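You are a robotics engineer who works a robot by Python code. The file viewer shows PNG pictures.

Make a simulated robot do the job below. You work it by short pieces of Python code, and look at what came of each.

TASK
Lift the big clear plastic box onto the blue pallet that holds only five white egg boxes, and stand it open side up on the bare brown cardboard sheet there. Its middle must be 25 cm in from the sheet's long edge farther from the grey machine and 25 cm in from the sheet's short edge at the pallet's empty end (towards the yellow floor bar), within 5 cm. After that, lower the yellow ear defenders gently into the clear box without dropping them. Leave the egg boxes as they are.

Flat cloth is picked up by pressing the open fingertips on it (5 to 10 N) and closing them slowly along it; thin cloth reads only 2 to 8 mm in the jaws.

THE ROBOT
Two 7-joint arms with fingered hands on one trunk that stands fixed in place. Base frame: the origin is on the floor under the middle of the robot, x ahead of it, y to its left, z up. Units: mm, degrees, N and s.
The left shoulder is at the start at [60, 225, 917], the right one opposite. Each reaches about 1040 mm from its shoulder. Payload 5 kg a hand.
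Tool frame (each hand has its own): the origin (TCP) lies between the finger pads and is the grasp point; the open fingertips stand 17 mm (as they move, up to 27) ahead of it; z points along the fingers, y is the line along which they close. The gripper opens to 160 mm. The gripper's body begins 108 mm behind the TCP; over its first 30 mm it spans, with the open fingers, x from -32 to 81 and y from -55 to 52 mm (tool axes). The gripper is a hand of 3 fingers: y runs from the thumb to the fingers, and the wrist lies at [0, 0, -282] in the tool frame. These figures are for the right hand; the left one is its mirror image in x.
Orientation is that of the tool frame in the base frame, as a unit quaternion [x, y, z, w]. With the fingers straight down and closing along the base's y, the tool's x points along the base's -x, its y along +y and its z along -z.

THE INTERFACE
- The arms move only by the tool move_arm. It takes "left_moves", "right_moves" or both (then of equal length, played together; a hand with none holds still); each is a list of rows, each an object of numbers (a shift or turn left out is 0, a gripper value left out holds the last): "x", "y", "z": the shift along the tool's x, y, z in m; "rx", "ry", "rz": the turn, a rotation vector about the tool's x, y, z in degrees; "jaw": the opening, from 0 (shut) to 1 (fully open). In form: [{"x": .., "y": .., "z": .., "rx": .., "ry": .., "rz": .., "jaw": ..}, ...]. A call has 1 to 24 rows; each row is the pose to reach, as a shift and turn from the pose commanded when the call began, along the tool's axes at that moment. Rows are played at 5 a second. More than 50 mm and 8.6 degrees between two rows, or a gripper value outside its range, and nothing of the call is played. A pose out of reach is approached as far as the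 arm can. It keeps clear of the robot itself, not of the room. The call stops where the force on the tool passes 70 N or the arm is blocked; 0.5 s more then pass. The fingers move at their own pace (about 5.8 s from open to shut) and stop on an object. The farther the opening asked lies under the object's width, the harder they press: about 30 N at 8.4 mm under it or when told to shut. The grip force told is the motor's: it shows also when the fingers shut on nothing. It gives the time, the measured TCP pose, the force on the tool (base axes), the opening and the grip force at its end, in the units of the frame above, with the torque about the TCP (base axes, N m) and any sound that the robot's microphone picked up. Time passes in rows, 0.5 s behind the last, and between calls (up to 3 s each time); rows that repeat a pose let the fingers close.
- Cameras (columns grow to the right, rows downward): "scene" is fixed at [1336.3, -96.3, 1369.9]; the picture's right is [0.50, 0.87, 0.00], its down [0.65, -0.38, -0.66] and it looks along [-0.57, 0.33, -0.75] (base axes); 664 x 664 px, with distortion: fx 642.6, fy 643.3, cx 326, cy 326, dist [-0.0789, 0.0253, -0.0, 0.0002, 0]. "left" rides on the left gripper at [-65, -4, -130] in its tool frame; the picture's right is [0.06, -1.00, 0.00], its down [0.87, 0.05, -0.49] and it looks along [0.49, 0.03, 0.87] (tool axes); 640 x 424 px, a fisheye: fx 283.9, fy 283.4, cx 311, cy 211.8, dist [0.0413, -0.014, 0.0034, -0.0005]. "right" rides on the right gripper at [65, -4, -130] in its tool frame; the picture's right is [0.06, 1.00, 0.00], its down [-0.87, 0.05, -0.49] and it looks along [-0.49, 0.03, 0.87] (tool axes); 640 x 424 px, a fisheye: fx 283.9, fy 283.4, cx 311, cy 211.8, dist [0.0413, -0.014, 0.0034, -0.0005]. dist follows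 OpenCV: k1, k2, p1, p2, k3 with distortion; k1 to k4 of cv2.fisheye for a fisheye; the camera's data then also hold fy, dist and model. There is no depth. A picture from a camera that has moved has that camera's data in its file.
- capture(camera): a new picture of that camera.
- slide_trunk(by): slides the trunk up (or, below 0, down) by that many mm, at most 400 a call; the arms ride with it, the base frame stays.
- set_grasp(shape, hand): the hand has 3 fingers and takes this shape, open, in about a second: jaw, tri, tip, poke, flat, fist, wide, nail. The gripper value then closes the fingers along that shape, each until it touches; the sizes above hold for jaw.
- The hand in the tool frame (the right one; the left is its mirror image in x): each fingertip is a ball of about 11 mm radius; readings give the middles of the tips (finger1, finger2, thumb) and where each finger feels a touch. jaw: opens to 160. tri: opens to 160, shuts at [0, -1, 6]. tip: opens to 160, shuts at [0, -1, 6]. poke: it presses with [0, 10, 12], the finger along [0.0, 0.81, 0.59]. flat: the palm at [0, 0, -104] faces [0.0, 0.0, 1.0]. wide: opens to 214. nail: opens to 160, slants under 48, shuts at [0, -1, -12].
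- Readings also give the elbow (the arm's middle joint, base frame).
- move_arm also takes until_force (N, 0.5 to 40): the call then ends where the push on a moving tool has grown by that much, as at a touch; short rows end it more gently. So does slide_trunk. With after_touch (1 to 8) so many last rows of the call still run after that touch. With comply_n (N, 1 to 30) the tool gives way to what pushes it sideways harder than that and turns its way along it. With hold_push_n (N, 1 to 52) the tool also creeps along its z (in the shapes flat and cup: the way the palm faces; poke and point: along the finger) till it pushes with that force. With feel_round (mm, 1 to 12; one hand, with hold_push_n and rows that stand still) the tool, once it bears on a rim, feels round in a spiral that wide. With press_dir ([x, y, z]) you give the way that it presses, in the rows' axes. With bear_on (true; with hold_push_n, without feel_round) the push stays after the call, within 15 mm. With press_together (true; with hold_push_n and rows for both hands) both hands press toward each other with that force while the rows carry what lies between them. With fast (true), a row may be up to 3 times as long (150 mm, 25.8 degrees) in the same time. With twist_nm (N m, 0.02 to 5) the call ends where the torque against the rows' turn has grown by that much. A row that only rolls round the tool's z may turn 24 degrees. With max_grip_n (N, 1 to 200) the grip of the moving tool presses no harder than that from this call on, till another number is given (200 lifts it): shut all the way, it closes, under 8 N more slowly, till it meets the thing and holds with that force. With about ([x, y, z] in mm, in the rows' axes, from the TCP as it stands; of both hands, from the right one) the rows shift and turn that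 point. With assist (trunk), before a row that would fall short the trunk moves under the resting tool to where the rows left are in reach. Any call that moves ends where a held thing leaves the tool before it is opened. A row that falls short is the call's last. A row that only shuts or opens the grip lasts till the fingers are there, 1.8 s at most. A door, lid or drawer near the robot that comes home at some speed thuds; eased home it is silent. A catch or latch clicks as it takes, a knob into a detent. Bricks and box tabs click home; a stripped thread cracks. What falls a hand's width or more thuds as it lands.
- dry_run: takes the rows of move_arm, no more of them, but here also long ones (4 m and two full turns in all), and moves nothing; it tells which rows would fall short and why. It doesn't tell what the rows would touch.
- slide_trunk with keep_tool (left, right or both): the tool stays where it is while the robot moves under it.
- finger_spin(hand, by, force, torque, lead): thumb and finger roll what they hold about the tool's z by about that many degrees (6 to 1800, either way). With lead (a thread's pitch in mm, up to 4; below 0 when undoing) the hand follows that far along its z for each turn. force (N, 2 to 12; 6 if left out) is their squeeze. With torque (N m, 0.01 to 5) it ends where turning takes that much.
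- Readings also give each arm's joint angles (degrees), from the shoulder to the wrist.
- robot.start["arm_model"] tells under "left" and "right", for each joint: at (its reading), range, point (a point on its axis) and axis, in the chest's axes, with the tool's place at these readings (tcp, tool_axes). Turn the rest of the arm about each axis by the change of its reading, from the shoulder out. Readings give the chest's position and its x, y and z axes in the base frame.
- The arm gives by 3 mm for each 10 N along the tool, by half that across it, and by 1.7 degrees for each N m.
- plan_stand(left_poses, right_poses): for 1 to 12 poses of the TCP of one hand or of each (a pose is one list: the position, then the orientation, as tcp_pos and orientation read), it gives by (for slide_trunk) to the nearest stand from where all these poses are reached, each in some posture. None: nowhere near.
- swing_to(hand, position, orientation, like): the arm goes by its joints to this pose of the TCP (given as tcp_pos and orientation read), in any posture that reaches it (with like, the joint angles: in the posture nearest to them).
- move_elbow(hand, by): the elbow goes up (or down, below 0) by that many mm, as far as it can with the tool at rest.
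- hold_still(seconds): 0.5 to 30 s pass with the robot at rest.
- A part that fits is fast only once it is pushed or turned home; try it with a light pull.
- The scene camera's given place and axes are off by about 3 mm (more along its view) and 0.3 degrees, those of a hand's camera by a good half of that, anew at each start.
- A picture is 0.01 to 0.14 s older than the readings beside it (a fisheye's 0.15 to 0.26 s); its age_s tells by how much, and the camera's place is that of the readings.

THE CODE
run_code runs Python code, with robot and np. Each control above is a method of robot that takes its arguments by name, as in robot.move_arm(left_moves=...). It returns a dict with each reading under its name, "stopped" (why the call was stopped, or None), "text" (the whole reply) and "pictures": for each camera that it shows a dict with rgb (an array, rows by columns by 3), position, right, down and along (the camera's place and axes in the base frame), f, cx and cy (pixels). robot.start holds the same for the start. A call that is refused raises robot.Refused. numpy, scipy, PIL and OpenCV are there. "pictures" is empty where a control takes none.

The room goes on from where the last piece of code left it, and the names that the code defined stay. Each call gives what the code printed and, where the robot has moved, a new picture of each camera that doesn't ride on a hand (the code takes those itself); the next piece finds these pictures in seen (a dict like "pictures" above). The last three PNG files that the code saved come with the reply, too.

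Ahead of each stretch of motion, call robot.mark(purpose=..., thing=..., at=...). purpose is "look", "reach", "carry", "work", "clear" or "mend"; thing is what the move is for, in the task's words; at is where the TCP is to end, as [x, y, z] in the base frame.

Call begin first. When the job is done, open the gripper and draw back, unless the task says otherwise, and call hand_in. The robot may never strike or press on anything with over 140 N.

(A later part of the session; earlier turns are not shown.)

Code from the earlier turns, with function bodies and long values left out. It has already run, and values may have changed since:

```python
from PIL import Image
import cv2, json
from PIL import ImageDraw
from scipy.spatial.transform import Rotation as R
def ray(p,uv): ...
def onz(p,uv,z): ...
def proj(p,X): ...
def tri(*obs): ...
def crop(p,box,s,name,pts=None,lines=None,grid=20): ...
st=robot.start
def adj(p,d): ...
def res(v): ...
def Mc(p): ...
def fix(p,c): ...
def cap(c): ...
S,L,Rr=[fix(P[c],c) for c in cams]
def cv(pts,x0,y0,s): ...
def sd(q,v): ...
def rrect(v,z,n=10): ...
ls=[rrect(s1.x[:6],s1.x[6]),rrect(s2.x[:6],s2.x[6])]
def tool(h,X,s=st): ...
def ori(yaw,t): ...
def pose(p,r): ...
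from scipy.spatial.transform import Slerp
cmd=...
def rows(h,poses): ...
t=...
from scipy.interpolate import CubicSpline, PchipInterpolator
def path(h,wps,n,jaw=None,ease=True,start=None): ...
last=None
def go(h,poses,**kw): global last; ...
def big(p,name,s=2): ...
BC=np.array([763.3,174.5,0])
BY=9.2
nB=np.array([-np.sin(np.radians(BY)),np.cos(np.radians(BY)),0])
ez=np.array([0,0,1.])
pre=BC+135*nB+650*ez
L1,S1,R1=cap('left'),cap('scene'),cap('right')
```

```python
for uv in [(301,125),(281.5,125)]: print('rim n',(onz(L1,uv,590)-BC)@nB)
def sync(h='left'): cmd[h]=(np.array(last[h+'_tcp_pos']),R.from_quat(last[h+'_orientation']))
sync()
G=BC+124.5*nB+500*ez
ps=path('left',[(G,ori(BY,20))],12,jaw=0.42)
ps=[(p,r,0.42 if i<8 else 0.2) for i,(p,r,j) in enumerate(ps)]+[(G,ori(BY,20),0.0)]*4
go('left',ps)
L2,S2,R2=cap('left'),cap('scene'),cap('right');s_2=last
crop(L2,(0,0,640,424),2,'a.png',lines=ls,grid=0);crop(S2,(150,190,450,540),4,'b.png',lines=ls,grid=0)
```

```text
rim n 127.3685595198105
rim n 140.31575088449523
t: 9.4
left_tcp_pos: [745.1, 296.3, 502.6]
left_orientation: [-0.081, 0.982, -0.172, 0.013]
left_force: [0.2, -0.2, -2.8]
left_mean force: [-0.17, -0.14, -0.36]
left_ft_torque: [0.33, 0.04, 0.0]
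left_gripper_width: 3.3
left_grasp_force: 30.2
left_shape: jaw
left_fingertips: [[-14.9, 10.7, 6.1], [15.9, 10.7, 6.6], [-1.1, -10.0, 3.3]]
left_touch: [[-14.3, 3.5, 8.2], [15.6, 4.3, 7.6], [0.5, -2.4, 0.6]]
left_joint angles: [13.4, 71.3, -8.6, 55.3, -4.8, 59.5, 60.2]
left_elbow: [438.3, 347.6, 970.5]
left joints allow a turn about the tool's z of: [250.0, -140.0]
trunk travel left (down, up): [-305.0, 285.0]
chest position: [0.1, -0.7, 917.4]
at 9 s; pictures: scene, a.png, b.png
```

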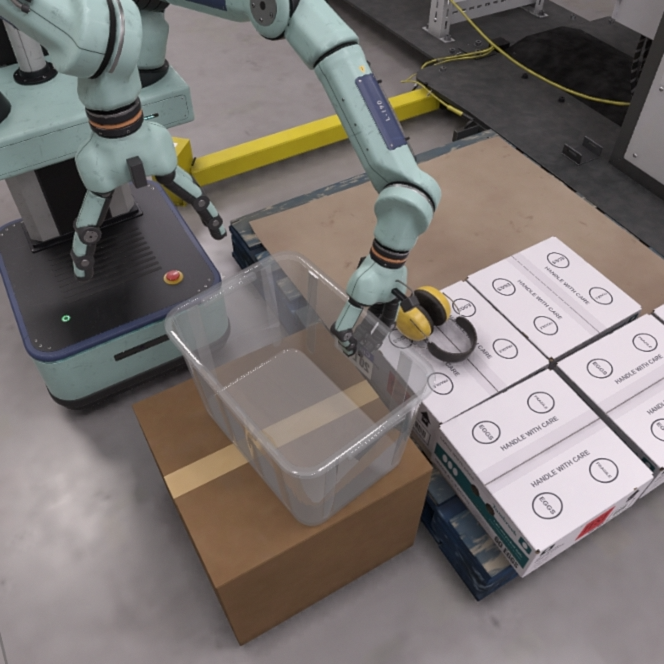

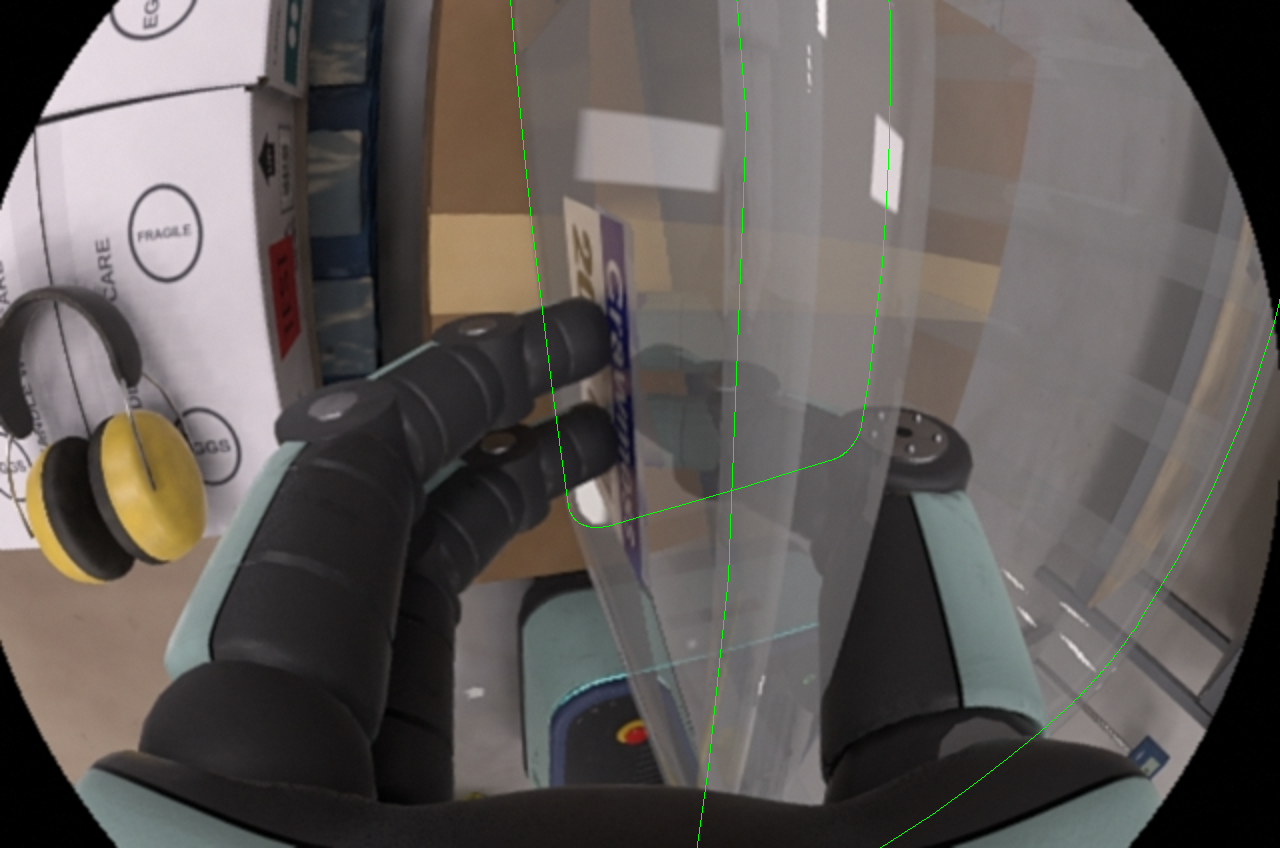

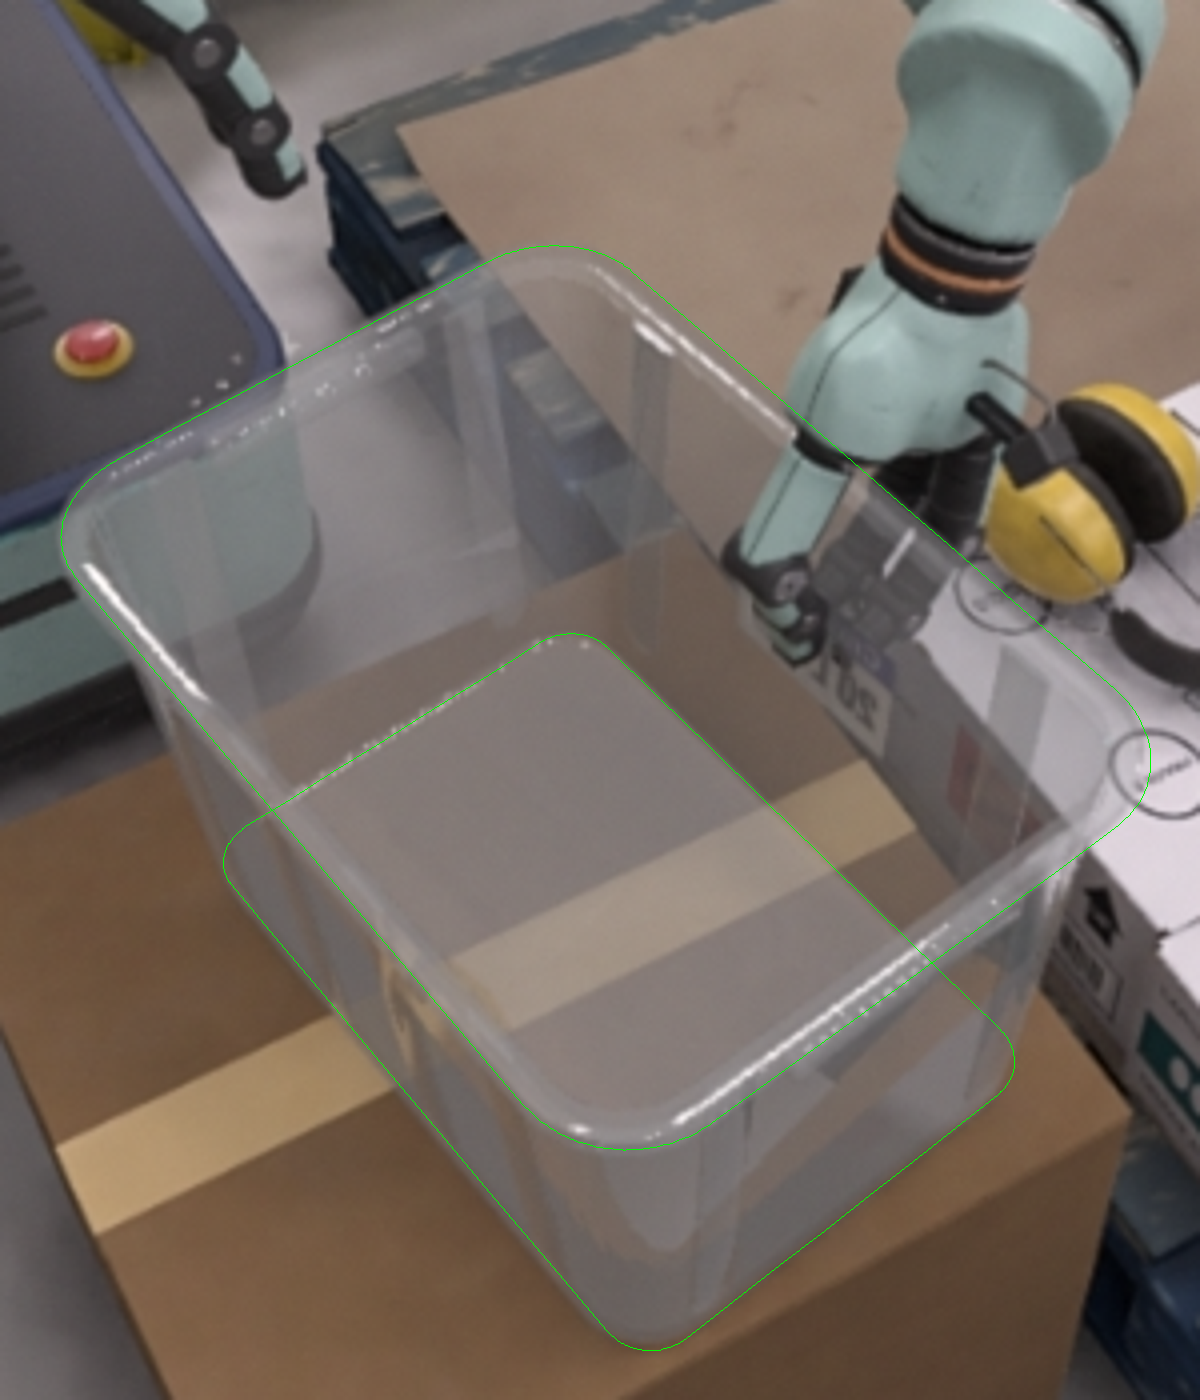

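```python
robot.mark(purpose='carry',thing='big clear plastic box',at=[204,805,302])
go('left',path('left',[(G+80*ez,ori(BY,20))],9))
L3,S3,R3=cap('left'),cap('scene'),cap('right');s_3=last
l3=[l+80*ez for l in ls]
crop(L3,(0,0,640,424),2,'a.png',lines=l3,grid=0);crop(S3,(130,170,470,540),4,'b.png',lines=l3,grid=0);crop(R3,(250,20,600,360),4,'c.png',lines=l3,grid=0)
```

```text
t: 12.3
left_tcp_pos: [745.1, 296.9, 584.8]
left_orientation: [-0.082, 0.981, -0.173, 0.014]
left_force: [-0.6, 0.6, -9.0]
left_ft_torque: [1.02, 0.13, 0.0]
left_gripper_width: 3.2
left_grasp_force: 29.9
left_shape: jaw
left_fingertips: [[-14.9, 10.7, 6.1], [15.9, 10.7, 6.6], [-1.1, -10.0, 3.3]]
left_touch: [[-15.7, 4.0, 7.3], [15.0, 3.0, 7.6], [-0.2, -0.4, 1.2]]
left_joint angles: [10.2, 63.0, -10.5, 60.1, -5.2, 64.0, 60.0]
left_elbow: [429.5, 344.8, 1031.7]
left joints allow a turn about the tool's z of: [260.0, -150.0]
trunk travel left (down, up): [-305.0, 285.0]
chest position: [-0.3, -0.2, 918.1]
at 12 s; pictures: scene, a.png, b.png, c.png
```

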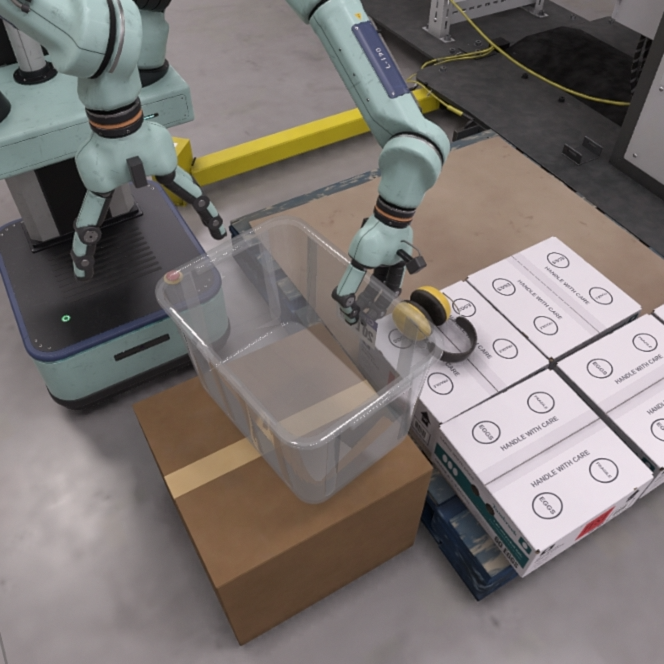

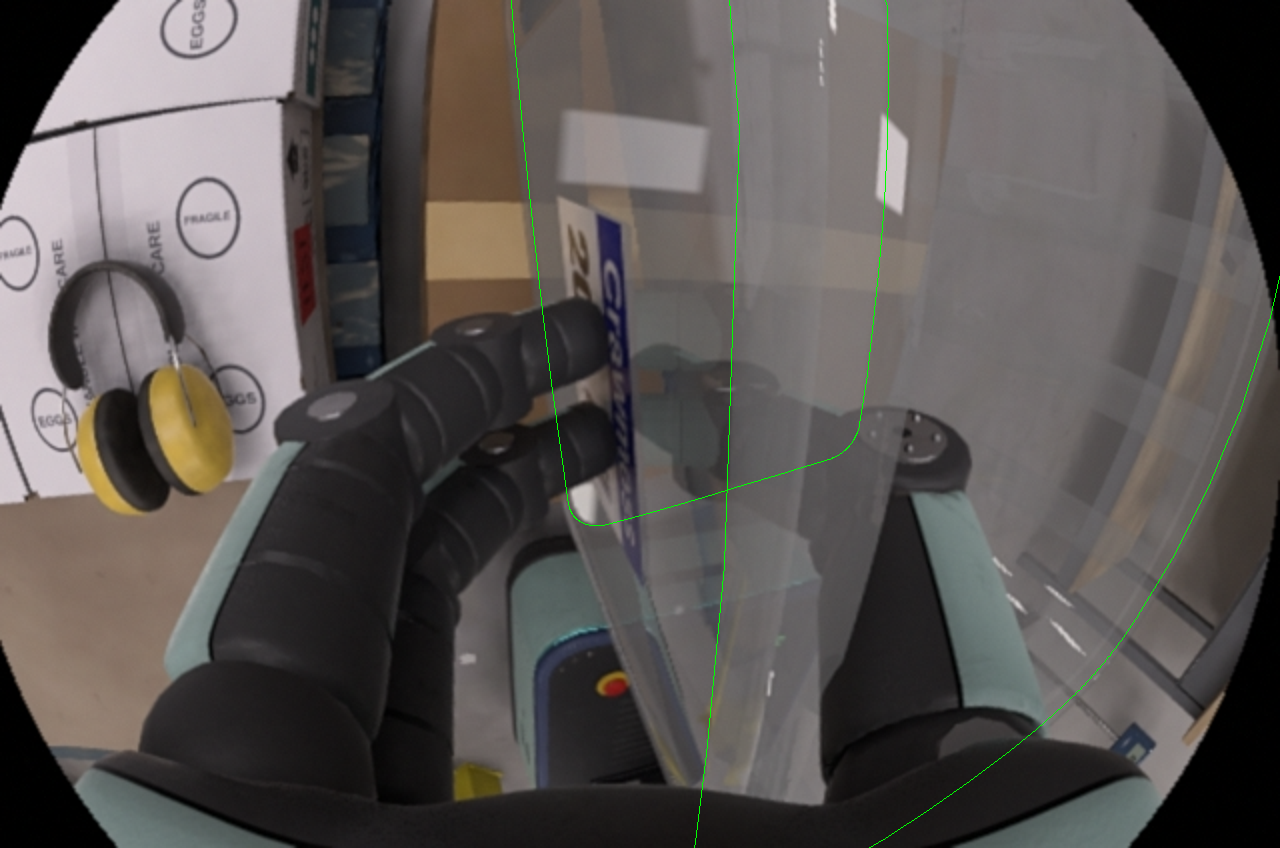

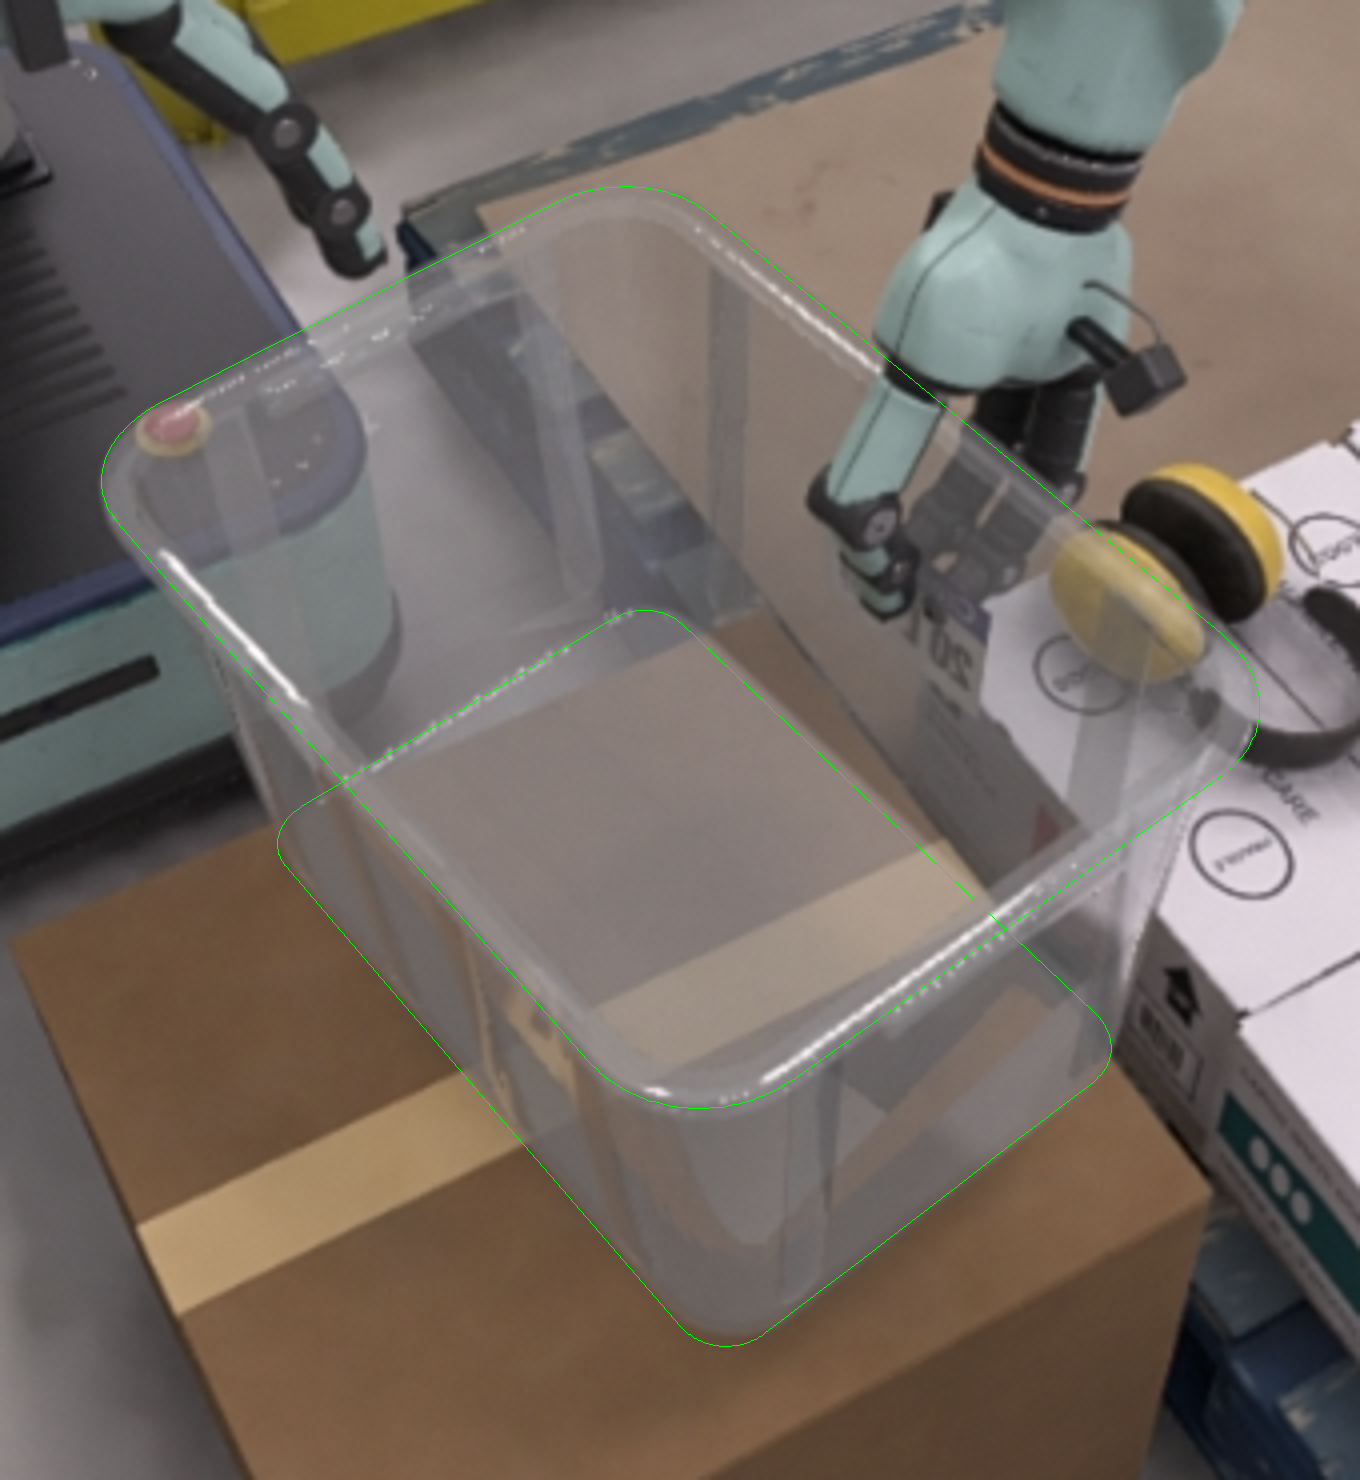

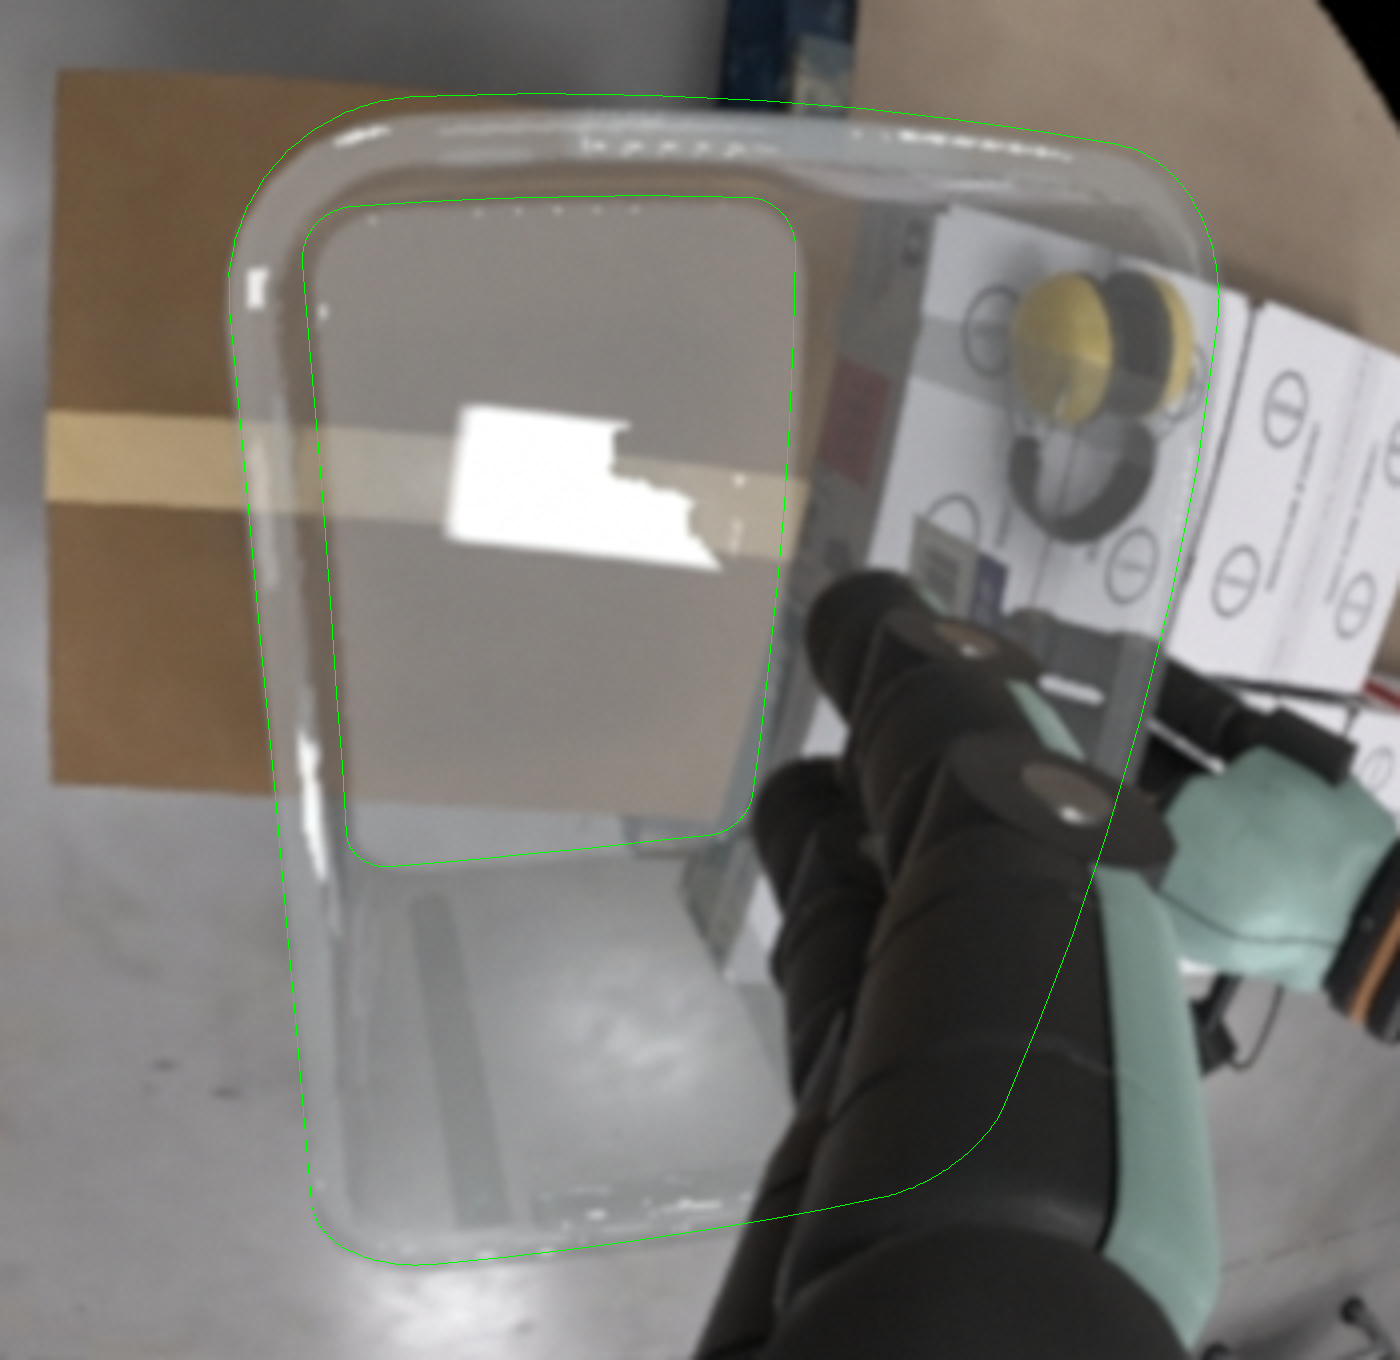

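```python
TC=np.array([204,681,0.]);TY=-0.3
nT=np.array([-np.sin(np.radians(TY)),np.cos(np.radians(TY)),0])
GT=TC+124.5*nT
ps=path('left',[((560,590,585),ori(5,20)),((340,760,565),ori(1.5,20)),(GT+510*ez,ori(TY,20))],24)
print(max(np.linalg.norm(ps[i+1][0]-ps[i][0]) for i in range(23)))
d=robot.dry_run(left_moves=rows('left',ps))['text'];print(d)
if d.startswith('every'):
    go('left',ps)
    L4,S4=cap('left'),cap('scene');s_4=last
    def boxlines(c,yaw,z0): return [rrect([c[0],c[1],yaw,197,141,46],z0+239),rrect([c[0],c[1],yaw,168,113,24],z0+2)]
    l4=boxlines(TC,TY,359)
    crop(L4,(0,0,640,424),2,'a.png',lines=l4,grid=0);crop(S4,(220,0,520,300),4,'b.png',lines=l4,grid=0)
```

```text
38.614658918598856
every row is in reach
left fingertips at the last pose, as now bent (base frame): [[218.0, 810.0, 499.0], [188.0, 810.0, 499.0], [203.0, 791.0, 509.0]]
t: 18.1
left_tcp_pos: [202.6, 801.6, 508.2]
left_orientation: [-0.003, 0.984, -0.177, 0.001]
left_force: [0.5, 0.8, -7.5]
left_ft_torque: [1.06, -0.03, 0.0]
left_gripper_width: 2.6
left_grasp_force: 30.1
left_shape: jaw
left_fingertips: [[-14.9, 10.7, 6.1], [15.9, 10.7, 6.6], [-1.1, -10.0, 3.3]]
left_touch: [[-14.8, 4.4, 8.0], [14.9, 4.3, 7.9], [-0.4, -1.1, 0.0]]
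left_joint angles: [75.3, 56.6, -6.7, 55.5, -16.9, 81.0, -14.2]
left_elbow: [145.5, 614.3, 976.1]
left joints allow a turn about the tool's z of: [170.0, -250.0]
trunk travel left (down, up): [-305.0, 285.0]
chest position: [0.7, 1.0, 919.3]
at 18 s; pictures: scene, a.png, b.png
```

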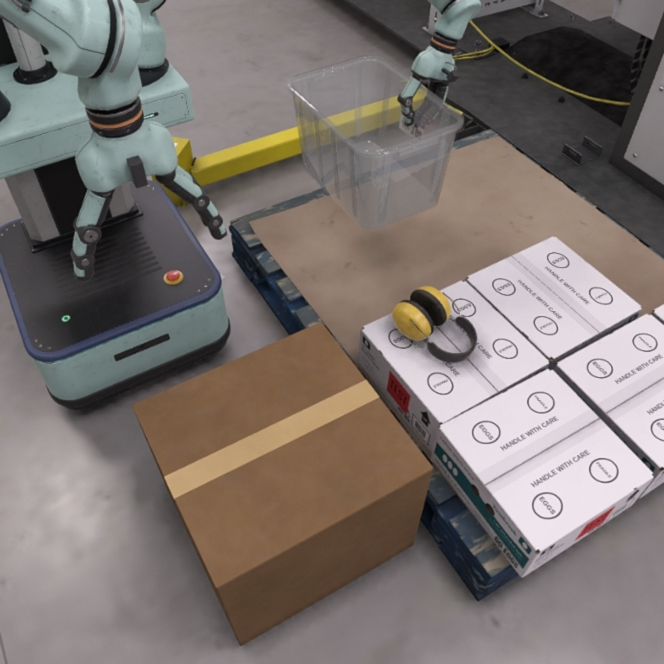

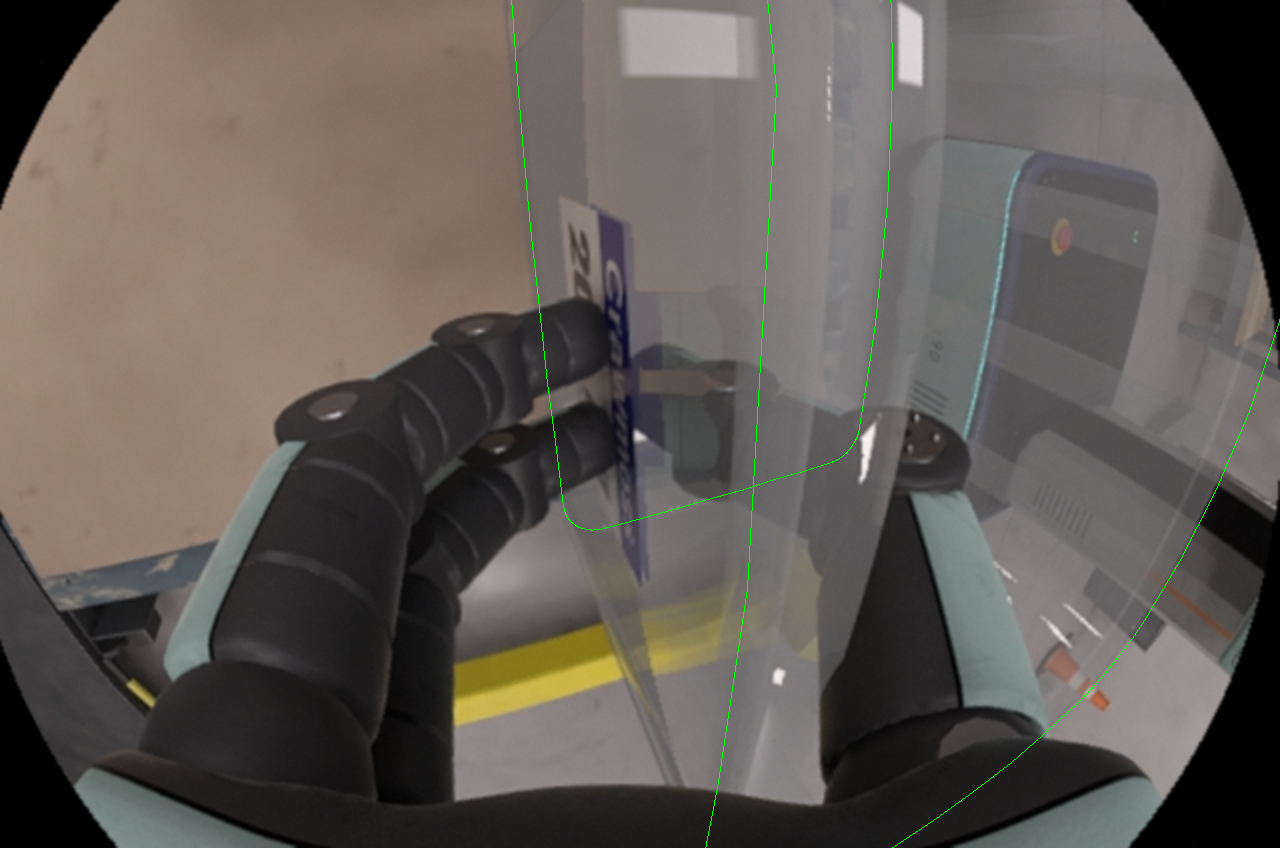

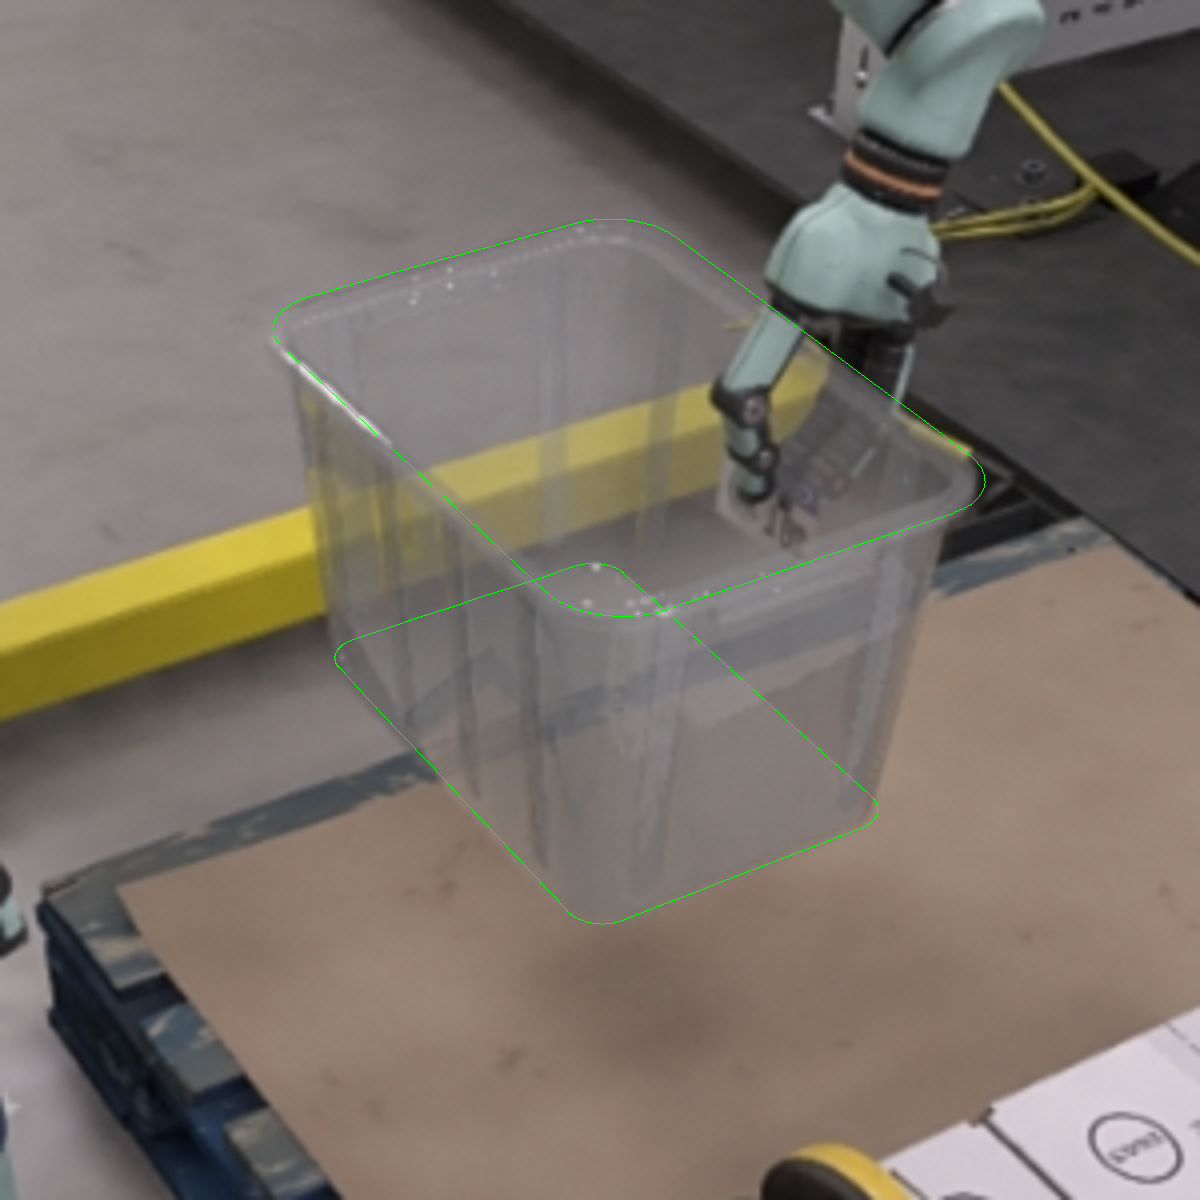

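```python
last=robot.slide_trunk(by=-180)
print(last['left_tcp_pos'],last['left_force'],last['stopped'],last['right_tcp_pos'])
cmd['left']=(cmd['left'][0]-180*ez,cmd['left'][1])
if last['stopped'] is None:
    go('left',[(GT+z*ez,ori(TY,20)) for z in (325,320,315,311,308,306,304,302.5,301,299.5,298,296.5,295)],until_force=8)
L5,S5=cap('left'),cap('scene');s_5=last
l5=boxlines(TC,TY,149)
crop(L5,(0,0,640,424),2,'a.png',lines=l5,grid=0);crop(S5,(220,60,520,330),4,'b.png',lines=l5,grid=0)
```

```text
[202.4, 801.0, 329.2] [0.9, -0.8, -8.2] None [668.4, 15.1, 624.4]
t: 24.2
left_tcp_pos: [203.2, 801.6, 294.2]
left_orientation: [0.001, 0.983, -0.181, -0.001]
left_force: [-0.6, -0.9, -4.8]
left_ft_torque: [0.74, 0.0, 0.02]
left_gripper_width: 2.6
left_grasp_force: 30.0
left_shape: jaw
left_fingertips: [[-14.9, 10.7, 6.1], [15.1, 10.1, 4.7], [0.5, -10.3, 4.6]]
left_touch: [[-15.1, 3.9, 8.0], [15.4, 3.8, 8.2], [0.2, -1.3, 1.3]]
left_joint angles: [75.6, 61.1, -6.8, 51.3, -16.8, 81.3, -14.6]
left_elbow: [151.2, 616.5, 765.3]
left joints allow a turn about the tool's z of: [170.0, -230.0]
trunk travel left (down, up): [-125.0, 465.0]
chest position: [0.8, -0.1, 735.7]
at 24 s; pictures: scene, a.png, b.png
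```

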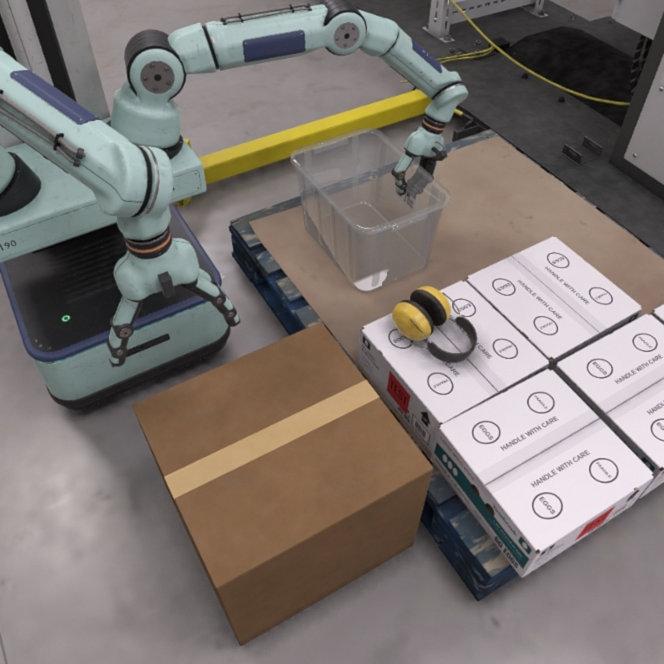

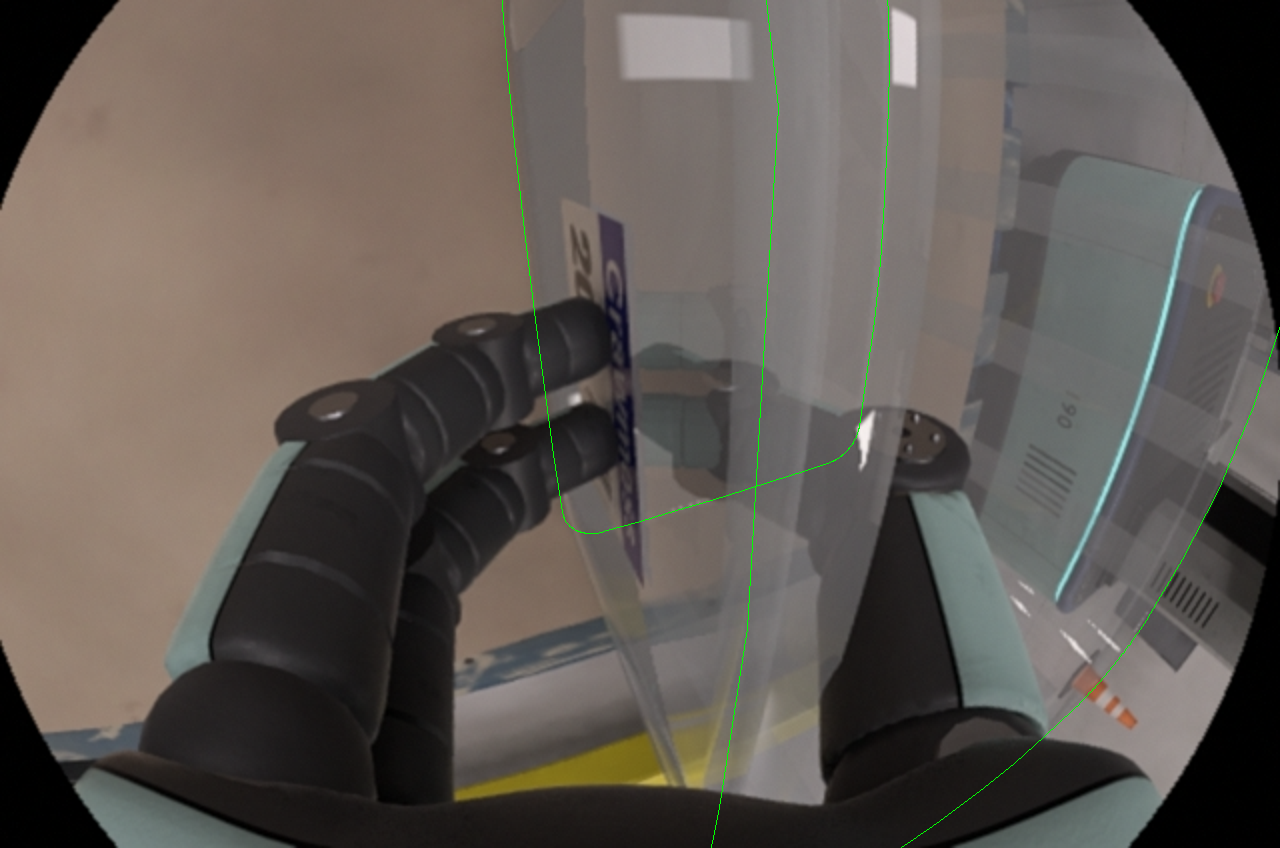

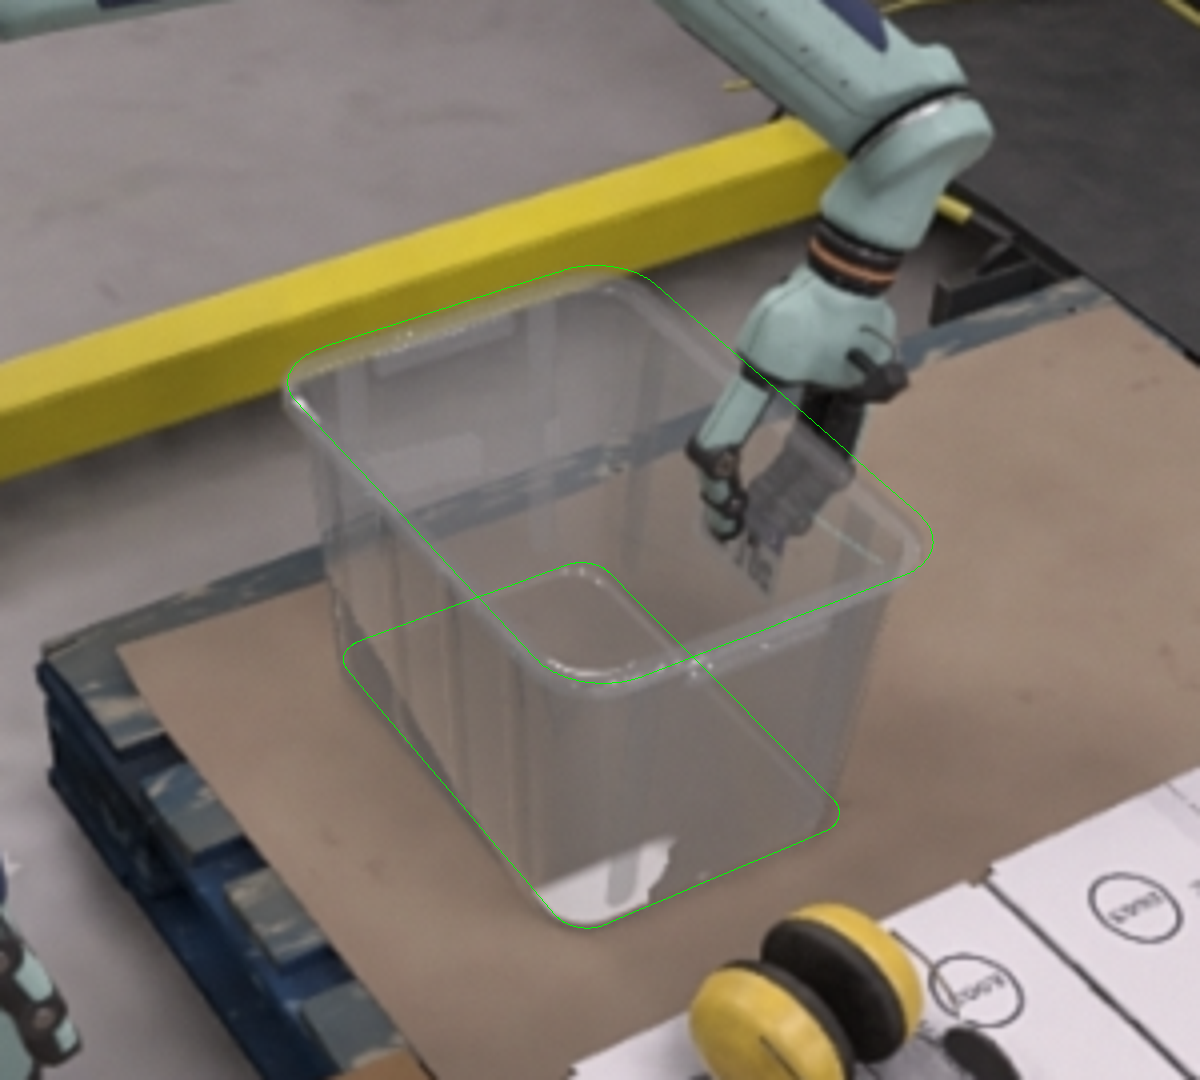

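```python
go('left',[(GT+z*ez,ori(TY,20)) for z in np.arange(293.5,284,-1.5)],until_force=4.5)
```

```text
t: 25.4
left_tcp_pos: [203.2, 802.1, 294.2]
left_orientation: [0.001, 0.984, -0.18, -0.001]
left_force: [-0.5, -0.6, -5.8]
left_ft_torque: [0.77, 0.01, -0.03]
left_gripper_width: 2.6
left_grasp_force: 30.3
left_shape: jaw
left_fingertips: [[-14.3, 10.9, 5.0], [15.1, 10.1, 4.7], [0.5, -10.3, 4.6]]
left_touch: [[-15.0, 3.6, 8.4], [15.3, 2.8, 8.3], [-0.1, -2.4, 0.9]]
left_joint angles: [75.6, 61.1, -6.8, 51.2, -16.8, 81.3, -14.7]
left_elbow: [151.2, 616.5, 765.3]
left joints allow a turn about the tool's z of: [170.0, -230.0]
trunk travel left (down, up): [-126.0, 464.0]
chest position: [0.8, -0.0, 735.6]
stopped in row 3 (left hand): the force on the tool changed by as much as was asked; the commanded pose now lies on the row's line, as far along as the tool got
at 25 s; pictures: scene
```

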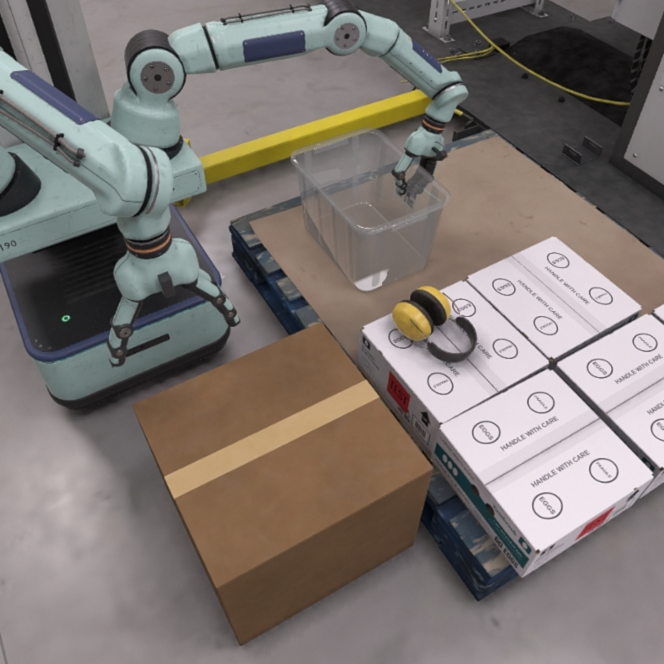

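```python
R5=cap('right')
def ortho(p,z,x0,x1,y0,y1,s=2.5):
    xs=np.arange(x1,x0,-1/s);ys=np.arange(y1,y0,-1/s)
    X,Y=np.meshgrid(xs,ys,indexing='ij')
    uv=proj(p,np.stack([X.ravel(),Y.ravel(),np.full(X.size,z)],1)).reshape(*X.shape,2).astype(np.float32)
    im=Image.fromarray(cv2.remap(p['rgb'],uv[...,0],uv[...,1],cv2.INTER_CUBIC));d=ImageDraw.Draw(im)
    g=20 if s>2 else 50
    for x in range((x0//g+1)*g,x1,g):
        d.text((0,(x1-x)*s-5),str(x),fill='red')
        for y in range((y0//g+1)*g,y1,g):
            a,b=(y1-y)*s,(x1-x)*s;d.ellipse([a-1,b-1,a+1,b+1],fill='red');d.text((a-8,0),str(y),fill='red')
    return im
ims=[ortho(p,305,540,800,470,690) for p in (L,L1,S,L3)]
W=Image.new('RGB',(ims[0].width*2,ims[0].height*2))
for i,im in enumerate(ims): W.paste(im,((i%2)*im.width,(i//2)*im.height))
W.save('a.png')
crop(L2,(0,130,130,300),7,'b.png');crop(L3,(10,115,140,275),7,'c.png')
```

```text
at 25 s; pictures: a.png, b.png, c.png
```

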